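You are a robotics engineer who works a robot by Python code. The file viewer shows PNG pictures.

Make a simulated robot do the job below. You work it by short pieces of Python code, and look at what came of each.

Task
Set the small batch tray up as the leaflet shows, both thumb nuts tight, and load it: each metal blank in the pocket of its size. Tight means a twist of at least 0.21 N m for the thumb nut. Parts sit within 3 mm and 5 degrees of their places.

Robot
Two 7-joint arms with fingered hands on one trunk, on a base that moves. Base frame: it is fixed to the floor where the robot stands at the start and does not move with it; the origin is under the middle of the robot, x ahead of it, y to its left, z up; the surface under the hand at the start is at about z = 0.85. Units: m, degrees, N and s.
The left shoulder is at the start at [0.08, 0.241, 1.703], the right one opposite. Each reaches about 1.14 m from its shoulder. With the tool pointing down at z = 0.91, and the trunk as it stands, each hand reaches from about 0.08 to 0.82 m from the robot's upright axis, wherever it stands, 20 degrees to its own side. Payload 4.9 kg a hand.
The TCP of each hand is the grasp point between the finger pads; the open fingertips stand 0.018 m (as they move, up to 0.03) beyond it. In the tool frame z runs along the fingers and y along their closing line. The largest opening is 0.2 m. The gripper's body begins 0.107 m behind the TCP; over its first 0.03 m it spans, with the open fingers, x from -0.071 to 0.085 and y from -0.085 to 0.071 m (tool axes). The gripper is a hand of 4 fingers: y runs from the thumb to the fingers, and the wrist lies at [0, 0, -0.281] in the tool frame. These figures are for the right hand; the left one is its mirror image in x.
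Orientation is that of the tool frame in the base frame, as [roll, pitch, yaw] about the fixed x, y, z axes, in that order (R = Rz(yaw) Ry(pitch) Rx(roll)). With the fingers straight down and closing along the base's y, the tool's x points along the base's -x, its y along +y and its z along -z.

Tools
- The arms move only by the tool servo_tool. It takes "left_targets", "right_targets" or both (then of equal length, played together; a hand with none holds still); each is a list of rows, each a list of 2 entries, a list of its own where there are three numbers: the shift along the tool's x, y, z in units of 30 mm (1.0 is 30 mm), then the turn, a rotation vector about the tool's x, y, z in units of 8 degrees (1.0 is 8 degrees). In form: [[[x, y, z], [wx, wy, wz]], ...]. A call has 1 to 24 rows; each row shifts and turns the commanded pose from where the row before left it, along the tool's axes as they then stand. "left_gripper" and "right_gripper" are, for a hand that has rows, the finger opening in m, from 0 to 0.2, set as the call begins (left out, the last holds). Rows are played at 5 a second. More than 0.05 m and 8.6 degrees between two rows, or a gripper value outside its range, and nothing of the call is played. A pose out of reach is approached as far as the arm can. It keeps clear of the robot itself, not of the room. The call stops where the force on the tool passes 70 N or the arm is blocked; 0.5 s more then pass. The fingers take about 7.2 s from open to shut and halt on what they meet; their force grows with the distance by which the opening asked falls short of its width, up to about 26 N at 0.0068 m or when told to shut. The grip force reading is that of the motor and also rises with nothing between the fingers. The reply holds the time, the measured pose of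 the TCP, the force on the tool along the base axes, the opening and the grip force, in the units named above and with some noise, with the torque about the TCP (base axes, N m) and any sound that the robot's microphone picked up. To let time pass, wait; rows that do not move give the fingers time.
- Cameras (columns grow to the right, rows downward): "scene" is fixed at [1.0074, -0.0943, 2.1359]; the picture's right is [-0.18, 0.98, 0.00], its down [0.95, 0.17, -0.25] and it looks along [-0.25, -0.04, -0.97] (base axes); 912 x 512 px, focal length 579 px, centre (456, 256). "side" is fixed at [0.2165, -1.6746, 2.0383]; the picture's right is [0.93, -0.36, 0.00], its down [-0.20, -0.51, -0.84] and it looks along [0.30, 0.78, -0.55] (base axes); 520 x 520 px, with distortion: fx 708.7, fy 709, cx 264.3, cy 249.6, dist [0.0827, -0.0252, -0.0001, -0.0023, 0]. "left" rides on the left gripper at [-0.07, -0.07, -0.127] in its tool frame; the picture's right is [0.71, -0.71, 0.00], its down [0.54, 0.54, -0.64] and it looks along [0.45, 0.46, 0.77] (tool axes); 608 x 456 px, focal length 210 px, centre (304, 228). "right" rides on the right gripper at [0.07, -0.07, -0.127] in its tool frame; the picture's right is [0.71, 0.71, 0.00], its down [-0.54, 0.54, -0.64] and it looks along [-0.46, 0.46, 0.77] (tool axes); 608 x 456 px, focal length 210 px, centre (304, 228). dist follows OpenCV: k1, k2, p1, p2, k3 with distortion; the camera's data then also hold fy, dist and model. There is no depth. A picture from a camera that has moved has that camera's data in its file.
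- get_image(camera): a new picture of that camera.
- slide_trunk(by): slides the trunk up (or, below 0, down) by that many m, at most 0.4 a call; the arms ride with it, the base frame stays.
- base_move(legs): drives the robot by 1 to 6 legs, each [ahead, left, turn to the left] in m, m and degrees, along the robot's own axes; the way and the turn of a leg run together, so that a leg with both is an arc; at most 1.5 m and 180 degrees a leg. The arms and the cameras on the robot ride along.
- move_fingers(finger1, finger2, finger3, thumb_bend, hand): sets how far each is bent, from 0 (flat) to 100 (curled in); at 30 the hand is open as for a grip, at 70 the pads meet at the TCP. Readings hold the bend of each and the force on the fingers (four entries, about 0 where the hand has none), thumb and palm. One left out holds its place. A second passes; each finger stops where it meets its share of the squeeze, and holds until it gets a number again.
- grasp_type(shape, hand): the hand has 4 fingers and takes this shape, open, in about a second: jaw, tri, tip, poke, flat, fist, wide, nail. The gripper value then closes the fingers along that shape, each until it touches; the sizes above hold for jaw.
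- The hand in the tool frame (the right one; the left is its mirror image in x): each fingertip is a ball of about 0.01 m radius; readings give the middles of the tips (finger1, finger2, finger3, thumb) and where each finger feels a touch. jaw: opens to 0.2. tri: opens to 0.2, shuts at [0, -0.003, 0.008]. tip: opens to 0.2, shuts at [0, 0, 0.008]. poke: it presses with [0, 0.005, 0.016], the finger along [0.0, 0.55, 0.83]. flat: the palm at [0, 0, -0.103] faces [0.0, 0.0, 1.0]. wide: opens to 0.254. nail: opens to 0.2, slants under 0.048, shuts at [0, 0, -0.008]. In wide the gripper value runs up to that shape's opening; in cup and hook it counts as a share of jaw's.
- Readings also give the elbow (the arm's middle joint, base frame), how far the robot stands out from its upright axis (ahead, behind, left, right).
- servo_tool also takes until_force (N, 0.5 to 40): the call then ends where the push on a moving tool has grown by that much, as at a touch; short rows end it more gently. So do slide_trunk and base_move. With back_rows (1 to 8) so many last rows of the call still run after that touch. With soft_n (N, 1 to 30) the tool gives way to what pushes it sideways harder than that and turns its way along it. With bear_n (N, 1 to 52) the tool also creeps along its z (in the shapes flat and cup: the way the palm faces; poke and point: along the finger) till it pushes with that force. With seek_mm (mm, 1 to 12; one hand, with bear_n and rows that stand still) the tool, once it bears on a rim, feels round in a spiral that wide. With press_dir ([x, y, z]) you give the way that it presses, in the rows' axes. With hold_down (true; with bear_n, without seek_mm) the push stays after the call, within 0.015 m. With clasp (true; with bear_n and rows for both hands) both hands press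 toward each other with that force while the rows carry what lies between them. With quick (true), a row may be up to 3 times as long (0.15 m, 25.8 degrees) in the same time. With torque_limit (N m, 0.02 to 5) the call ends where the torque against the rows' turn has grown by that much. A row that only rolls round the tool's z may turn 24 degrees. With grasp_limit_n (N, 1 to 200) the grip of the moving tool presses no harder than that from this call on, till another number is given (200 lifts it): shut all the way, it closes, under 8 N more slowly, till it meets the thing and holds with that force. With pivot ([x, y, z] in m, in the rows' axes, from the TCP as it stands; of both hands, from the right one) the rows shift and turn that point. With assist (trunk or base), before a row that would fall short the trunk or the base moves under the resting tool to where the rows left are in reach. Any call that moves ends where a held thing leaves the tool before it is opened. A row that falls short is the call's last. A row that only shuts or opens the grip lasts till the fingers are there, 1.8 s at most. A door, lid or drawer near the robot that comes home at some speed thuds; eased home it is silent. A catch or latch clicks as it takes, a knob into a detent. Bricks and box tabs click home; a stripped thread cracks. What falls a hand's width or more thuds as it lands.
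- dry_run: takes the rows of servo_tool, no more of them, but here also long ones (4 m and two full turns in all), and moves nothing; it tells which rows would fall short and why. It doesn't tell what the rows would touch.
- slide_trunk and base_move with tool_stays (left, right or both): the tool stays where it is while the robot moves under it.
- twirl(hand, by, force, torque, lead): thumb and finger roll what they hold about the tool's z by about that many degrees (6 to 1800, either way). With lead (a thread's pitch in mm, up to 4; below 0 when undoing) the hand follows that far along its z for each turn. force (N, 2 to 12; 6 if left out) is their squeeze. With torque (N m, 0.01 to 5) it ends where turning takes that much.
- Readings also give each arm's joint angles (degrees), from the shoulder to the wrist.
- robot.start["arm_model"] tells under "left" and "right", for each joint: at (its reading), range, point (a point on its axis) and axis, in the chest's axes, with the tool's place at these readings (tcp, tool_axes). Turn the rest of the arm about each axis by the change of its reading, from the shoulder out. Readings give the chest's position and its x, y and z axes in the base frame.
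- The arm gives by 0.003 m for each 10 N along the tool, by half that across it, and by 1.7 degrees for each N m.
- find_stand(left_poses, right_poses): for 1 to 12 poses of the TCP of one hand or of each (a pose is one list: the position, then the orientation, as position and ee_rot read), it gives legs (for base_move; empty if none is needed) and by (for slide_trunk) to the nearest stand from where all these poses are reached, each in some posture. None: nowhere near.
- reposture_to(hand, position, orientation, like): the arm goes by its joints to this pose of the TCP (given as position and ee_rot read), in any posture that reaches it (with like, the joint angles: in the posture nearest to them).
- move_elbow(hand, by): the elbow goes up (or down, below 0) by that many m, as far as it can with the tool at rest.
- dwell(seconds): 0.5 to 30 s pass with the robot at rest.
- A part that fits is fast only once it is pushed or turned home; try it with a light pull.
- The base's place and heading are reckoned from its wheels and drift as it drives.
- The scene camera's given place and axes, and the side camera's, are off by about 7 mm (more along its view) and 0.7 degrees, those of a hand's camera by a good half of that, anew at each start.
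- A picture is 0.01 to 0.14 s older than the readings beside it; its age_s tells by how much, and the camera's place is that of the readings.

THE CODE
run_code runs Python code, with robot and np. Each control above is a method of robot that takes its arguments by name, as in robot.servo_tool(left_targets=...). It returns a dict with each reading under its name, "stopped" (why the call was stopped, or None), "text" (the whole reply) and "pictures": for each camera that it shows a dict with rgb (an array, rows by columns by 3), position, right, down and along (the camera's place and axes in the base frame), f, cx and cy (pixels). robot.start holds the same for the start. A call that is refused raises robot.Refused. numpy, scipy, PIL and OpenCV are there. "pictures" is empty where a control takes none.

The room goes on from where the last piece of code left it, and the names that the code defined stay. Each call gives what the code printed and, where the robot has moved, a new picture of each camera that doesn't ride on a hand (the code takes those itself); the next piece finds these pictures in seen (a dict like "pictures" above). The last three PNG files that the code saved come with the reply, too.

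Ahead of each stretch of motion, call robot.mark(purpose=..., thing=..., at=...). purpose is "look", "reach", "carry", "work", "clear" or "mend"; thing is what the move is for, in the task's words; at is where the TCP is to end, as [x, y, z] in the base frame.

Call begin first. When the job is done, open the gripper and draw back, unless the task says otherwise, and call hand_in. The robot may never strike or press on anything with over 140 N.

Request:
begin()

```text
The code runs in /workdir/runs/start0.
time_s: 0.0
left_position: [0.653, 0.4764, 1.1699]
left_ee_rot: [-179.9, -0.1, -179.9]
left_ft_force: [-0.1, 0.4, 0.7]
left_ft_torque: [0.02, 0.03, -0.01]
left_finger_gap: 0.1999
left_grasp_force: 0.1
left_shape: jaw
left_bend: [30.0, 30.0, 30.0, 30.0]
left_finger forces: [0.0, 0.0, 0.0, 0.0, 0.0, 0.0]
left_fingertips: [[-0.1104, 0.0002, 0.008], [-0.0003, 0.1097, 0.008], [0.1106, -0.0003, 0.0079], [-0.0002, -0.1095, 0.0079]]
left_joint angles: [13.9, 24.9, 11.6, 91.1, -5.3, -115.3, 63.2]
left_elbow: [0.2974, 0.3047, 1.3136]
right_position: [0.6663, -0.125, 1.1017]
right_ee_rot: [-180.0, -0.2, 180.0]
right_ft_force: [0.2, -0.4, -0.3]
right_ft_torque: [0.0, 0.03, -0.03]
right_finger_gap: 0.1998
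right_grasp_force: 0.0
right_shape: jaw
right_bend: [30.0, 30.0, 30.0, 30.0]
right_finger forces: [0.1, 0.0, 0.0, 0.1, 0.1, 0.0]
right_fingertips: [[0.1088, 0.0003, 0.0084], [0.0, 0.1085, 0.0077], [-0.1088, 0.0002, 0.0083], [-0.0006, -0.1099, 0.0083]]
right_joint angles: [-1.1, 19.7, -13.2, 89.1, 4.6, -108.1, -74.9]
right_elbow: [0.2696, -0.2253, 1.2975]
trunk travel left (down, up): [-0.721, 0.119]
robot x, y, heading: [-0.0, 0.0002, -0.0]
stands out: [0.786, 0.3, 0.598, 0.319]
chest position: [0.0062, 0.0023, 1.7023]
chest axes: [[1.0, 0.0, -0.0043], [0.0, 1.0, -0.001], [0.0043, 0.001, 1.0]]
at 0 s; pictures: scene, side
```

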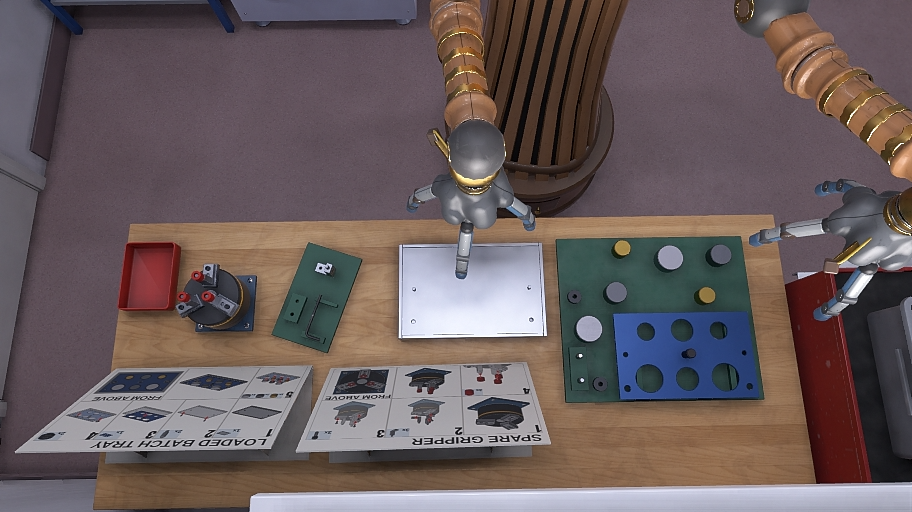

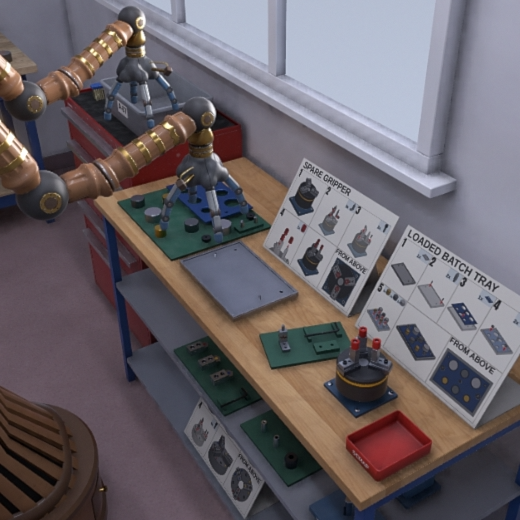

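```python
from PIL import Image
import cv2
print(robot.start.keys())
def save(a,name,scale=1,box=None,rot=0):
    im=Image.fromarray(a)
    if box: im=im.crop(box)
    if scale!=1: im=im.resize((int(im.width*scale),int(im.height*scale)),Image.LANCZOS)
    if rot: im=im.rotate(rot,expand=True)
    im.save(name)
r=robot.get_image(camera='scene'); print(r.keys()); 
sc=r['pictures']['scene']; print({k:v for k,v in sc.items() if k!='rgb'})
save(sc['rgb'],'a.png',4,(540,215,790,420))
save(sc['rgb'],'b.png',4,(0,350,330,470),180)
sd=robot.get_image(camera='side')['pictures']['side']
save(sd['rgb'],'c.png',5,(340,210,520,440))
print(robot.start['arm_model'])
```

```text
dict_keys(['stopped', 'text', 'time_s', 'left_position', 'left_ee_rot', 'left_ft_force', 'left_ft_torque', 'left_finger_gap', 'left_grasp_force', 'left_shape', 'left_bend', 'left_finger forces', 'left_fingertips', 'left_joint angles', 'left_elbow', 'right_position', 'right_ee_rot', 'right_ft_force', 'right_ft_torque', 'right_finger_gap', 'right_grasp_force', 'right_shape', 'right_bend', 'right_finger forces', 'right_fingertips', 'right_joint angles', 'right_elbow', 'trunk travel left (down, up)', 'robot x, y, heading', 'stands out', 'chest position', 'chest axes', 'pictures', 'arm_model'])
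dict_keys(['stopped', 'text', 'taken', 'pictures'])
{'position': array([ 1.0074, -0.0943,  2.1359]), 'right': array([-0.1755,  0.9845,  0.    ]), 'down': array([ 0.9523,  0.1698, -0.2535]), 'along': array([-0.2496, -0.0445, -0.9673]), 'f': 579.3, 'cx': 456.0, 'cy': 256.0, 'age_s': 0.099}
{'left': {'at': [13.91, 24.92, 11.61, 91.08, -5.3, -115.28, 63.25], 'range': [[-107.0, 107.0], [-66.0, 124.0], [-147.0, 147.0], [2.0, 147.0], [-164.0, 164.0], [-115.0, 115.0], [-172.0, 172.0]], 'point': [[0.0723, 0.2392, 0.111], [0.0727, 0.2393, 0.0007], [0.1281, 0.253, -0.1207], [0.291, 0.3019, -0.3868], [0.4149, 0.3601, -0.3667], [0.6407, 0.4742, -0.245], [0.6412, 0.4743, -0.315]], 'axis': [[-0.0043, -0.001, 1.0], [0.2404, -0.9707, 0.0001], [-0.4128, -0.1021, 0.9051], [0.4123, -0.907, 0.0857], [-0.8043, -0.4065, -0.4335], [0.45, -0.893, 0.0024], [-0.0074, -0.001, 1.0]], 'slides': [False, False, False, False, False, False, False], 'tcp': [0.6428, 0.4745, -0.5257], 'tool_axes': [[-1.0, 0.0001, -0.0074], [0.0001, 1.0, 0.001], [0.0074, 0.001, -1.0]]}, 'right': {'at': [-1.12, 19.7, -13.23, 89.15, 4.61, -108.12, -74.93], 'range': [[-107.0, 107.0], [-66.0, 124.0], [-147.0, 147.0], [2.0, 147.0], [-164.0, 164.0], [-115.0, 115.0], [-172.0, 172.0]], 'point': [[0.0723, -0.2427, 0.1105], [0.0727, -0.2426, 0.0002], [0.1185, -0.2416, -0.1259], [0.2629, -0.229, -0.4064], [0.3974, -0.1963, -0.4035], [0.6544, -0.1271, -0.3142], [0.6549, -0.127, -0.3842]], 'axis': [[0.0043, 0.001, -1.0], [0.0195, -0.9998, -0.0009], [0.341, 0.0075, -0.94], [0.2341, -0.9691, 0.0772], [0.9154, 0.2465, 0.3182], [0.2597, -0.9657, 0.001], [0.0075, 0.001, -1.0]], 'slides': [False, False, False, False, False, False, False], 'tcp': [0.6565, -0.1268, -0.5949], 'tool_axes': [[-1.0, 0.0003, -0.0075], [0.0003, 1.0, 0.001], [0.0075, 0.001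, -1.0]]}}
at 0 s; pictures: a.png, b.png, c.png
```

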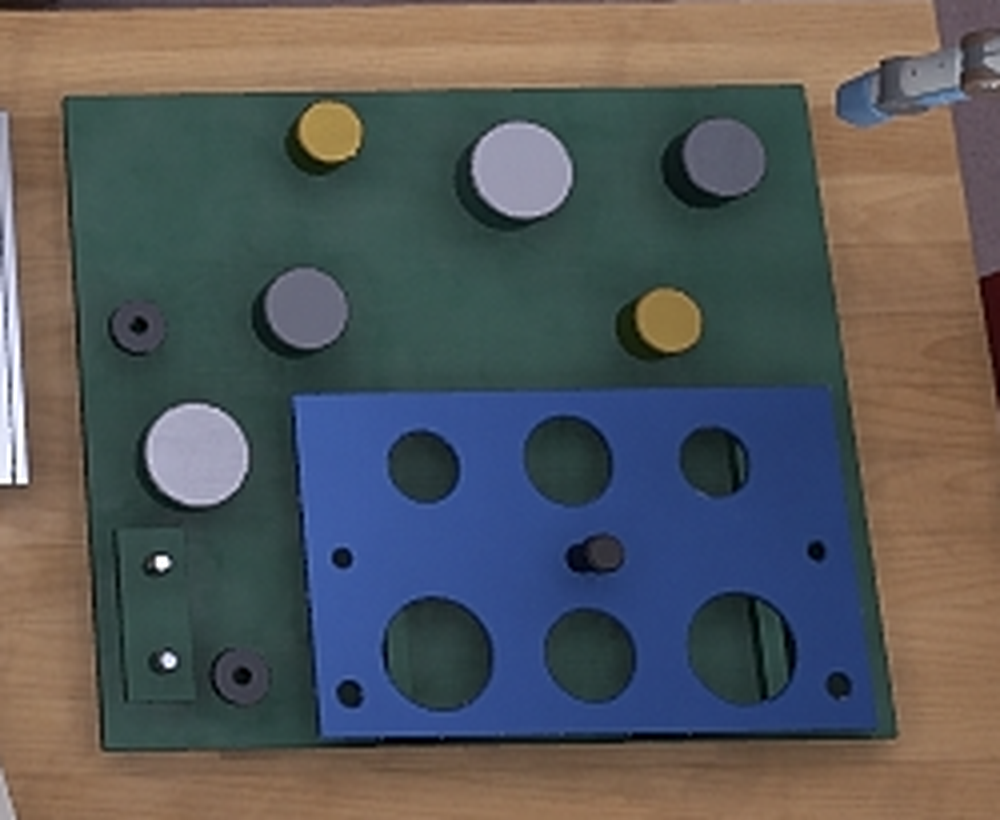

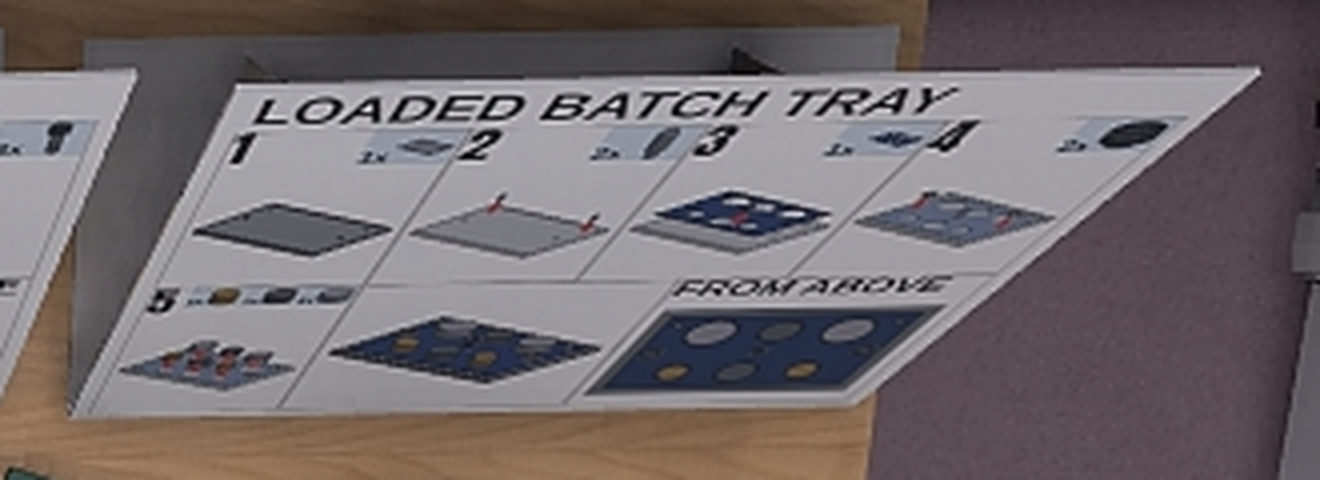

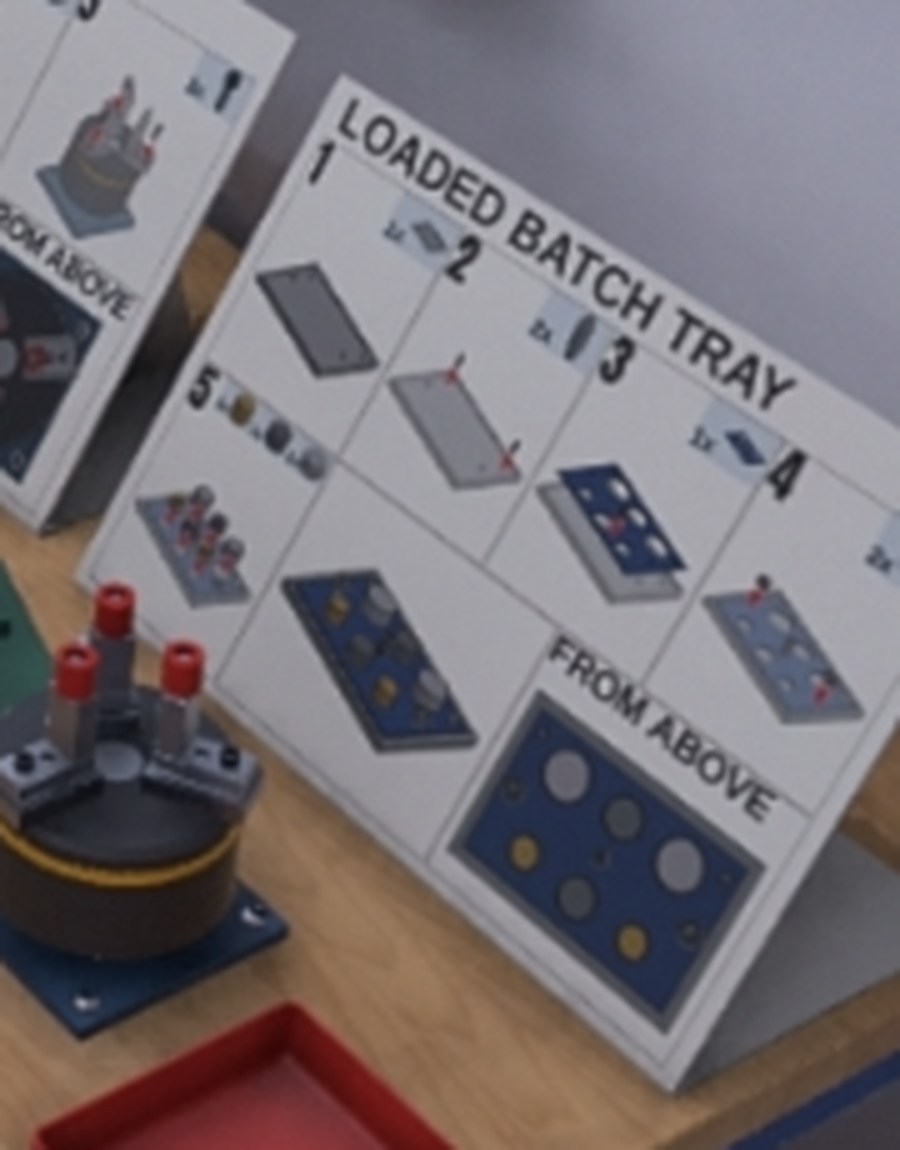

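```python
L=robot.get_image(camera='left')['pictures']['left']
R_=robot.get_image(camera='right')['pictures']['right']
save(L['rgb'],'a.png',2); save(R_['rgb'],'b.png',2)
save(sd['rgb'],'c.png',5,(100,150,310,330))
for p in (L,R_,sd): print({k:v for k,v in p.items() if k!='rgb'})
```

```text
{'position': array([0.7225, 0.4057, 1.298 ]), 'right': array([-0.7071, -0.7072,  0.0018]), 'down': array([-0.5416,  0.5432,  0.6416]), 'along': array([-0.4548,  0.4526, -0.767 ]), 'f': 210.0, 'cx': 304.0, 'cy': 228.0, 'age_s': 0.103}
{'position': array([ 0.5961, -0.1938,  1.2298]), 'right': array([-0.7058,  0.7085, -0.0017]), 'down': array([0.5419, 0.5415, 0.6428]), 'along': array([ 0.4563,  0.4528, -0.7661]), 'f': 210.0, 'cx': 304.0, 'cy': 228.0, 'age_s': 0.109}
{'position': array([ 0.2165, -1.6746,  2.0383]), 'right': array([ 0.9317, -0.3632,  0.    ]), 'down': array([-0.1996, -0.512 , -0.8355]), 'along': array([ 0.3035,  0.7784, -0.5495]), 'f': 708.7, 'cx': 264.3, 'cy': 249.6, 'fy': 709.0, 'dist': array([ 0.0827, -0.0252, -0.0001, -0.0023,  0.    ]), 'model': 'radial', 'age_s': 0.097}
at 0 s; pictures: a.png, b.png, c.png
```

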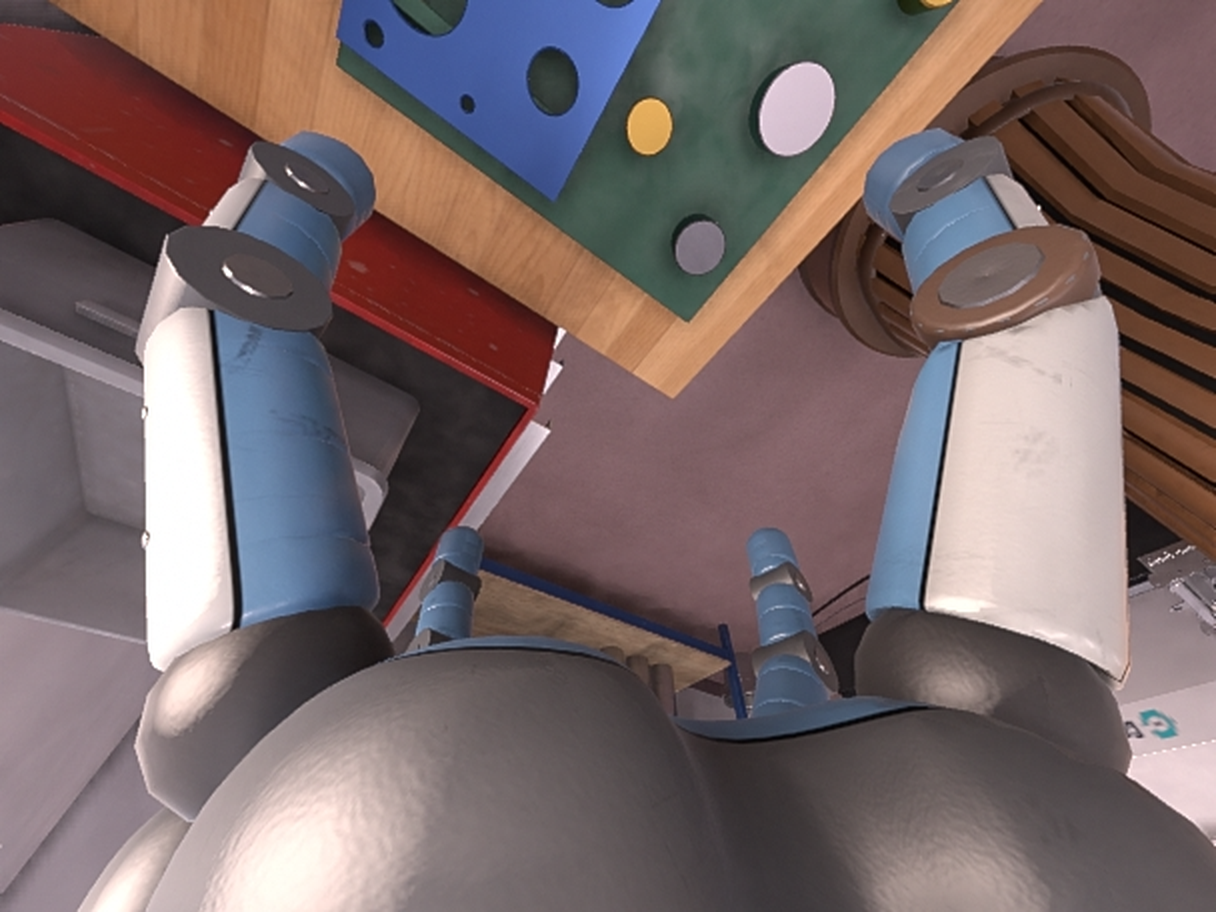

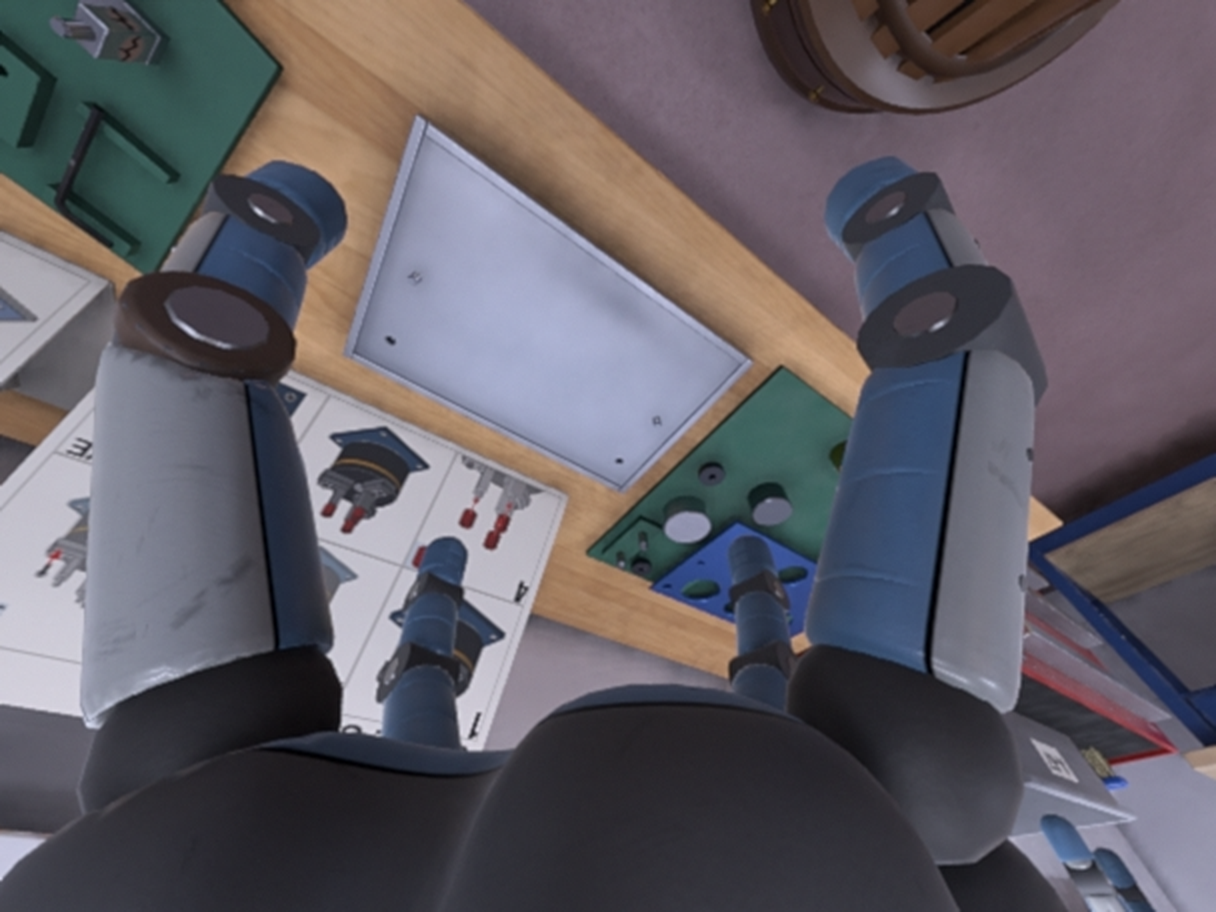

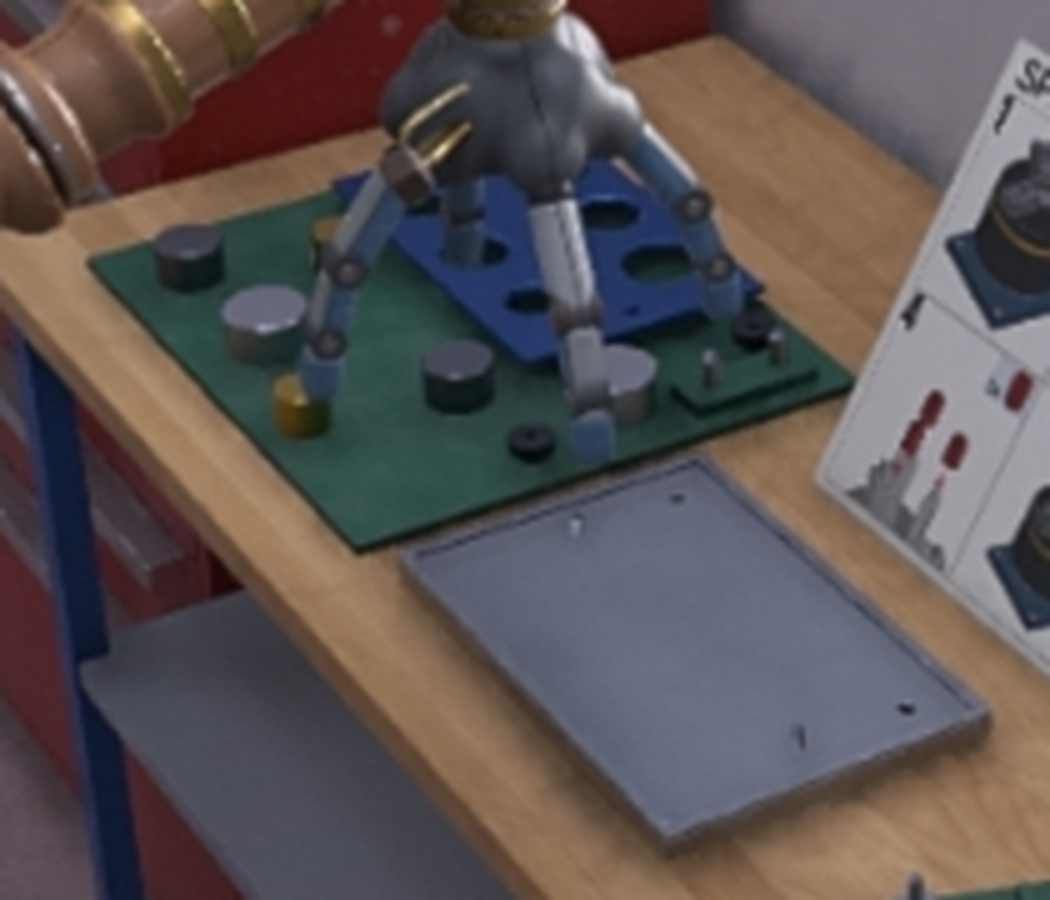

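```python
def grab(cam,n=1):
    ps=[robot.get_image(camera=cam)['pictures'][cam] for _ in range(n)]
    p=dict(ps[-1]); p['rgb']=np.clip(np.mean([q['rgb'].astype(float) for q in ps],0)+.5,0,255).astype(np.uint8)
    for k in ('position','right','down','along'):
        p[k]=np.mean([q[k] for q in ps],0)
    return p
SC0=grab('scene',10); SD0=grab('side',10); R0=grab('right',8); L0=grab('left',8)
def rect(img,pts,W,H):
    M=cv2.getPerspectiveTransform(np.float32(pts),np.float32([[0,0],[W,0],[W,H],[0,H]]))
    return cv2.warpPerspective(img,M,(W,H),flags=cv2.INTER_LANCZOS4)
f=lambda u,v:(330-u/4-.5,470-v/4-.5)
a=rect(SC0['rgb'],[f(238,85),f(1262,68),f(852,402),f(70,416)],1400,1000)
save(a,'a.png')
g=lambda u,v:(340+u/5-.5,210+v/5-.5)
b=rect(SD0['rgb'],[g(343,75),g(985,485),g(677,1092),g(78,577)],1400,1000)
save(b,'b.png')
save(SC0['rgb'],'c.png',6,(385,230,565,350))
```

```text
at 0 s; pictures: a.png, b.png, c.png
```

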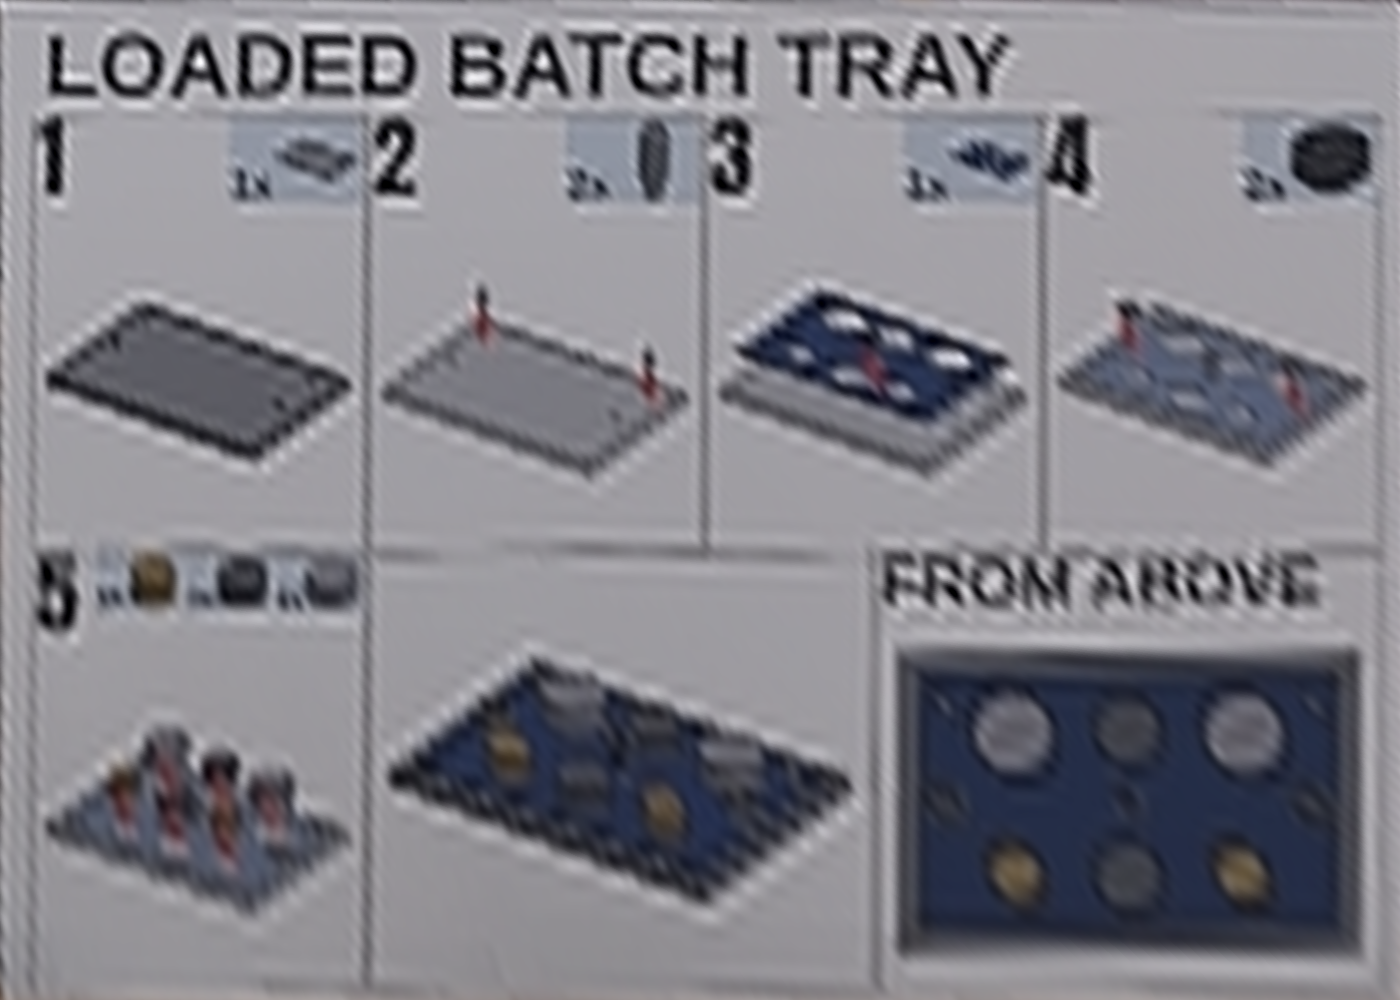

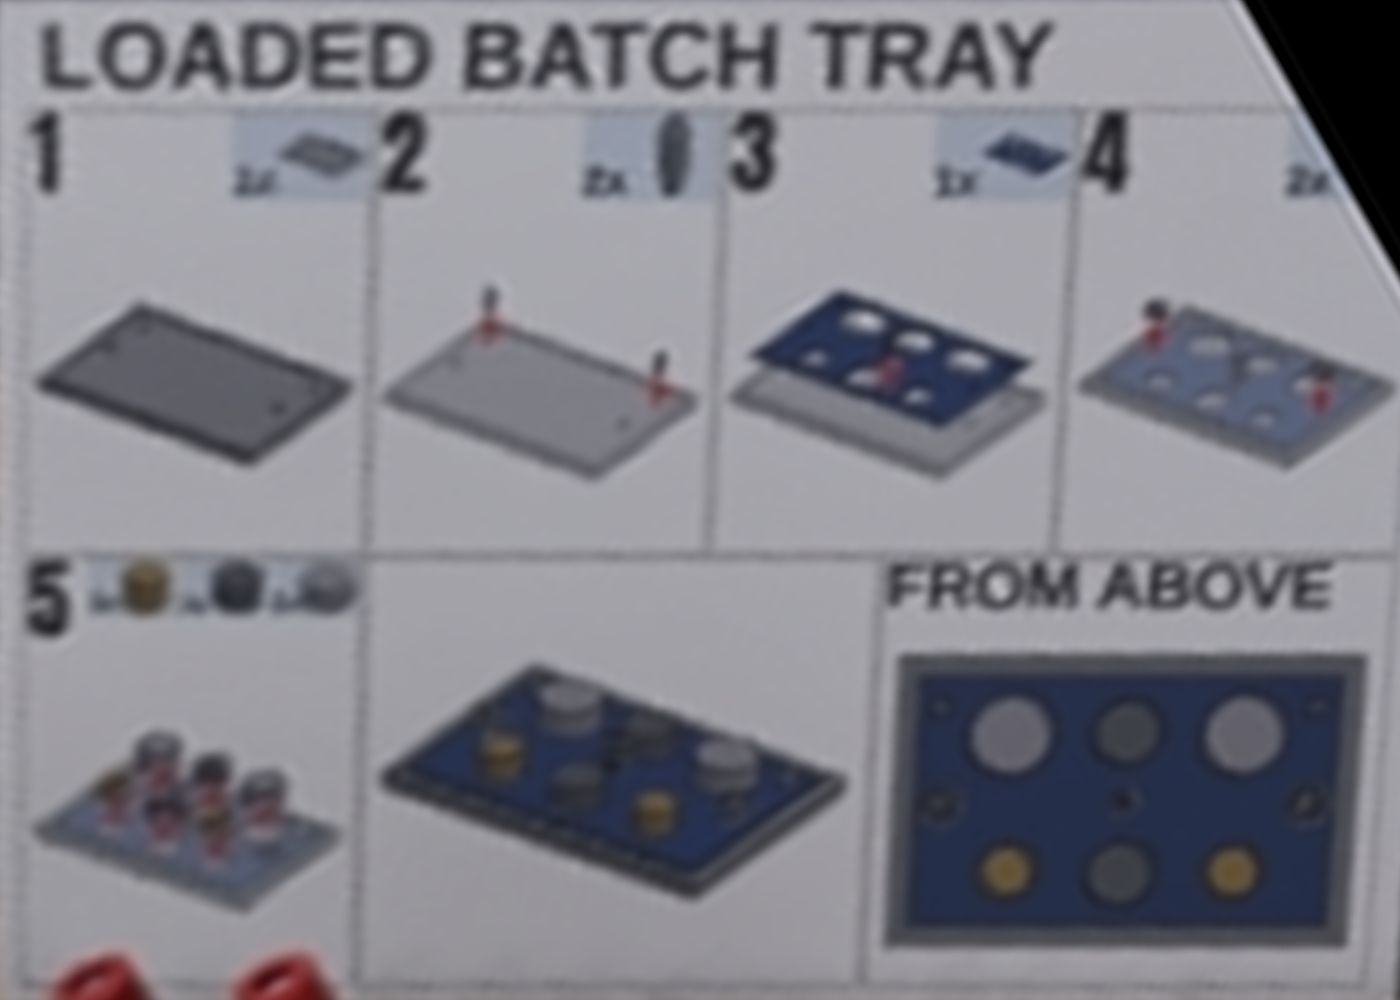

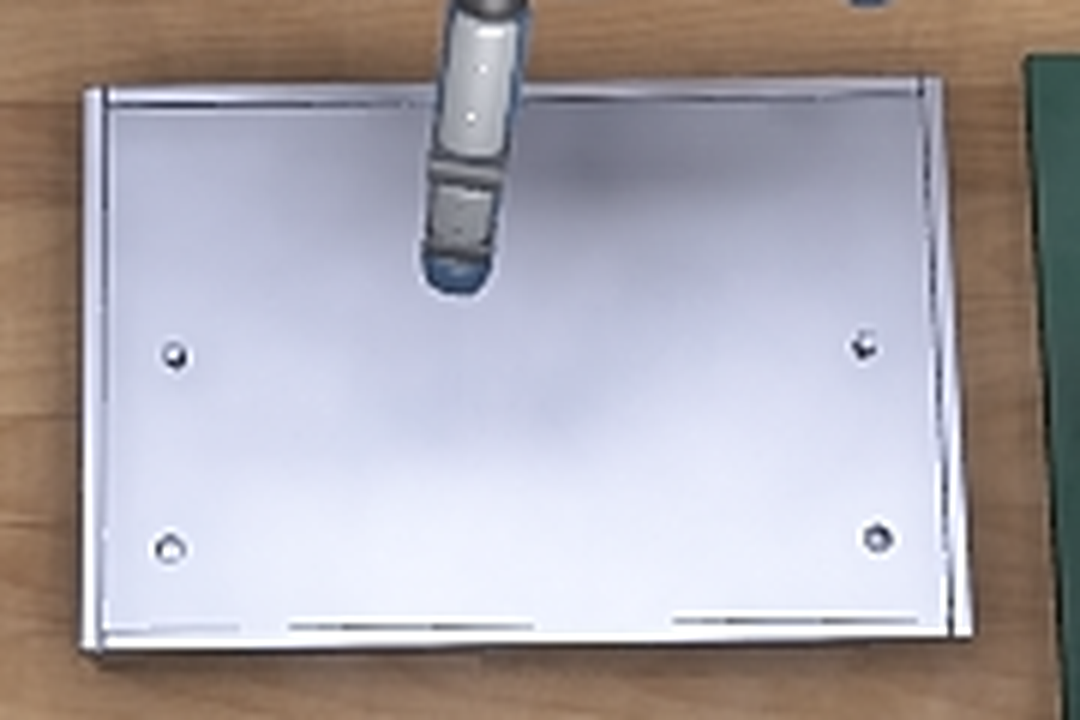

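```python
from PIL import ImageDraw
from scipy.spatial.transform import Rotation as Rot
from scipy.optimize import least_squares
np.set_printoptions(precision=4,suppress=True,linewidth=160)
def camR(c): return np.array([c['right'],c['down'],c['along']])
def proj(c,P):
    P=np.atleast_2d(P); q=(P-c['position'])@camR(c).T
    x=q[:,0]/q[:,2]; y=q[:,1]/q[:,2]
    if 'dist' in c:
        k1,k2,p1,p2,k3=c['dist']; r2=x*x+y*y; s=1+k1*r2+k2*r2**2+k3*r2**3
        x,y=x*s+2*p1*x*y+p2*(r2+2*x*x), y*s+p1*(r2+2*y*y)+2*p2*x*y
    return np.c_[c['f']*x+c['cx'],c.get('fy',c['f'])*y+c['cy']]
def ray(c,uv):
    x=(uv[0]-c['cx'])/c['f']; y=(uv[1]-c['cy'])/c.get('fy',c['f'])
    if 'dist' in c:
        x,y=cv2.undistortPoints(np.array([[[x,y]]],float),np.eye(3),np.array(c['dist']))[0,0]
    d=np.linalg.solve(camR(c),np.array([x,y,1.])); return d/np.linalg.norm(d)
def onz(c,uv,z):
    d=ray(c,uv); return c['position']+d*(z-c['position'][2])/d[2]
def tri(obs):
    A=np.zeros((3,3));b=np.zeros(3)
    for c,uv in obs:
        d=ray(c,uv);M=np.eye(3)-np.outer(d,d);A+=M;b+=M@c['position']
    P=np.linalg.solve(A,b)
    return P,[proj(c,P)[0]-uv for c,uv in obs]
def zoom(c,name,box,s,marks=None,grid=10,gain=1,lines=None):
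    a=c['rgb'] if isinstance(c,dict) else c
    if gain!=1: a=(255*(a/255.)**(1/gain)).astype(np.uint8)
    box=[int(x) for x in box]
    im=Image.fromarray(a).crop(box); im=im.resize((im.width*s,im.height*s),Image.BICUBIC)
    d=ImageDraw.Draw(im)
    if grid:
        for u in range(-(-box[0]//grid)*grid,box[2],grid):
            d.line([((u-box[0])*s,0),((u-box[0])*s,8)],fill='yellow'); d.text(((u-box[0])*s+2,8),str(u),fill='yellow')
        for v in range(-(-box[1]//grid)*grid,box[3],grid):
            d.line([(0,(v-box[1])*s),(8,(v-box[1])*s)],fill='yellow'); d.text((10,(v-box[1])*s-4),str(v),fill='yellow')
    if marks is not None:
        for u,v in marks:
            x=(u-box[0])*s;y=(v-box[1])*s
            d.line([(x-4,y),(x+4,y)],fill='red');d.line([(x,y-4),(x,y+4)],fill='red')
    if lines is not None:
        for ln in lines:
            d.line([((u-box[0])*s,(v-box[1])*s) for u,v in ln],fill='red')
    im.save(name)
zoom(R0,'a.png',(160,45,400,255),5)
zoom(R0,'b.png',(285,175,435,325),8,gain=1.3)
zoom(SD0,'c.png',(110,170,310,330),6,gain=1.3)
```

```text
at 0 s; pictures: a.png, b.png, c.png
```

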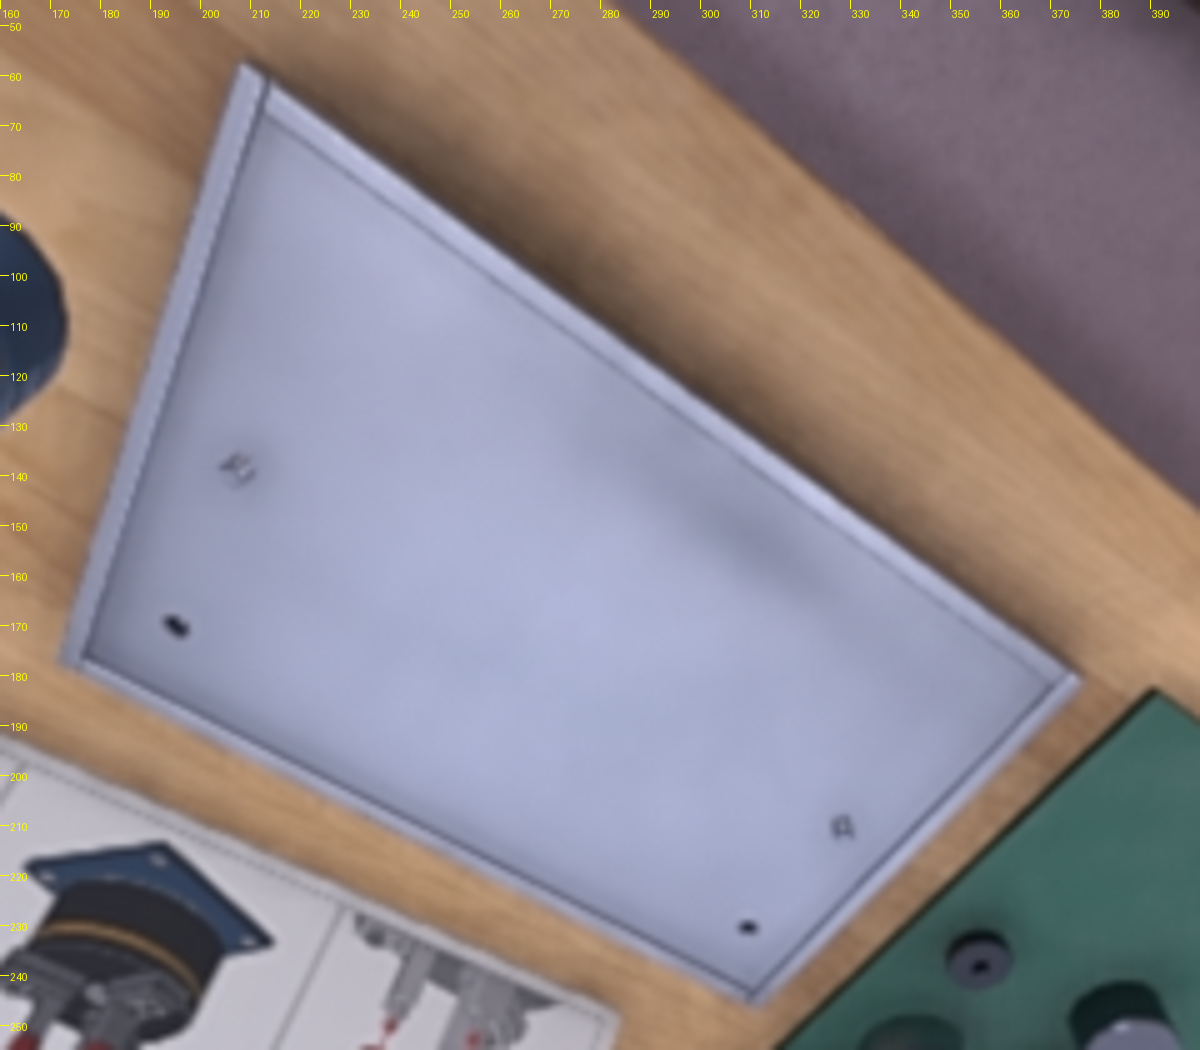

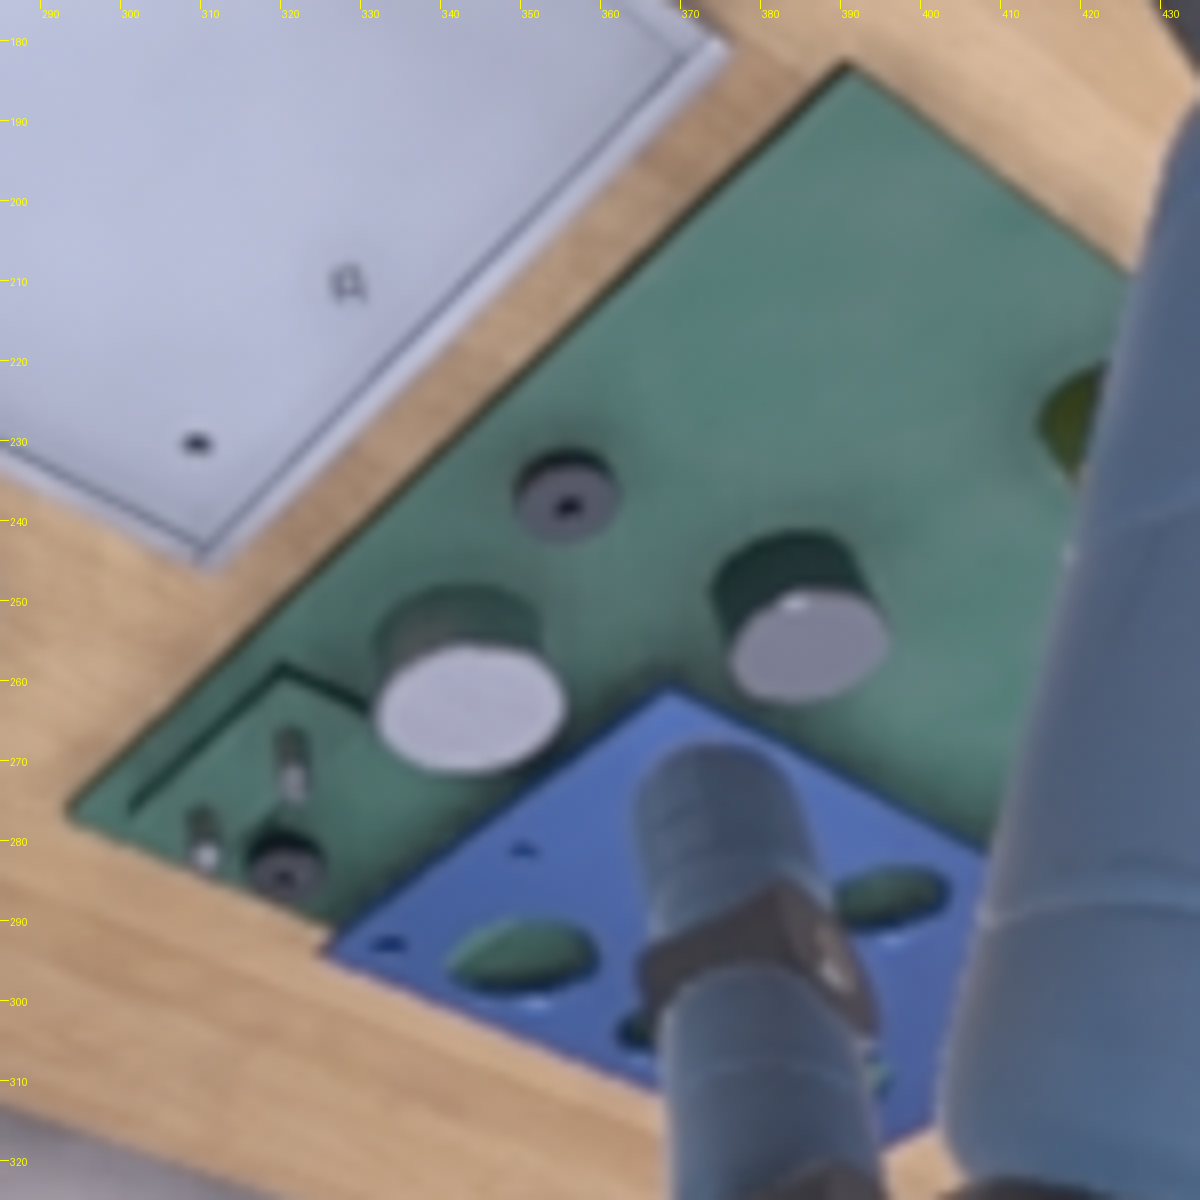

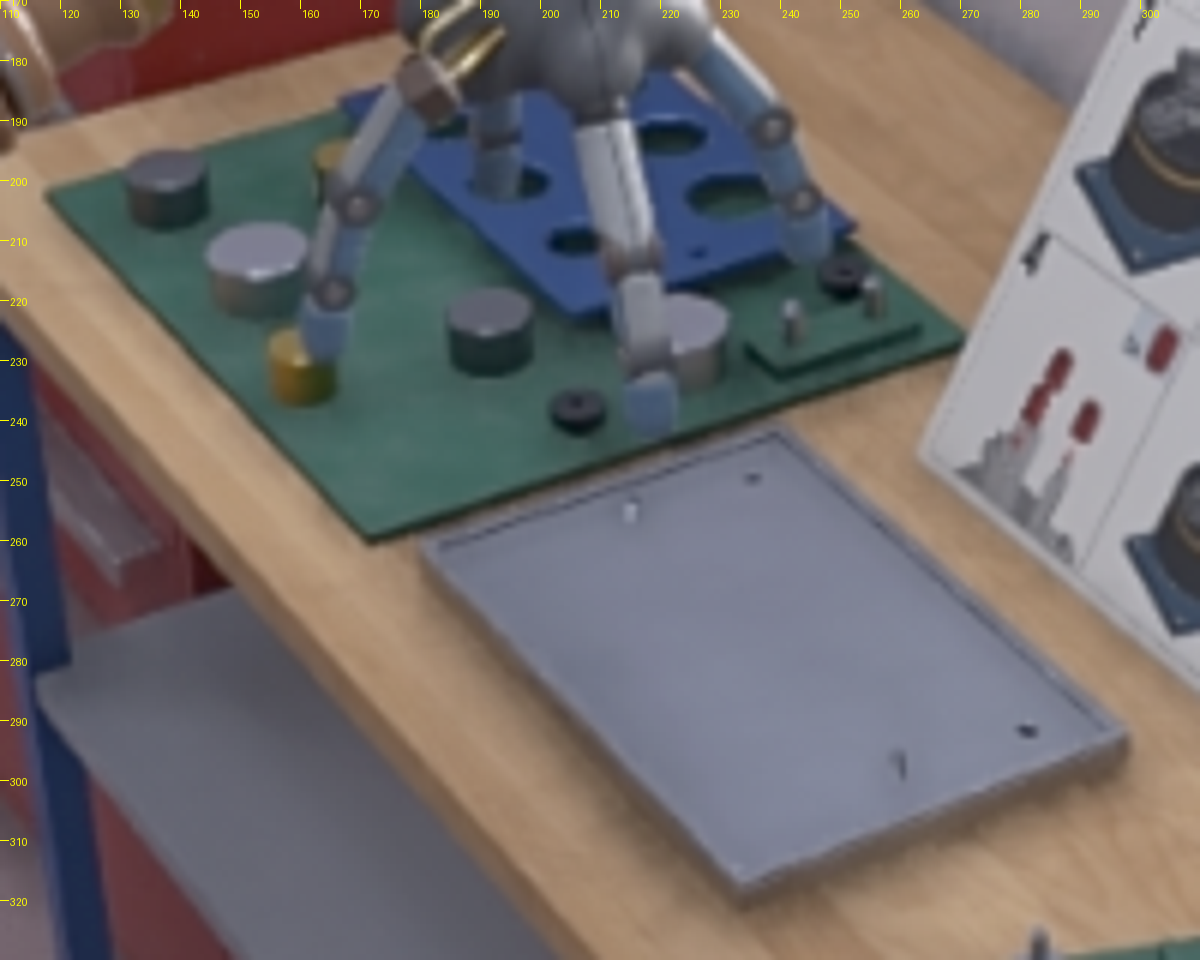

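```python
zoom(L0,'a.png',(160,0,500,210),4)
zoom(SC0,'b.png',(550,228,770,410),6,gain=1.3)
zoom(SD0,'c.png',(200,220,280,285),15,gain=1.5)
```

```text
at 0 s; pictures: a.png, b.png, c.png
```

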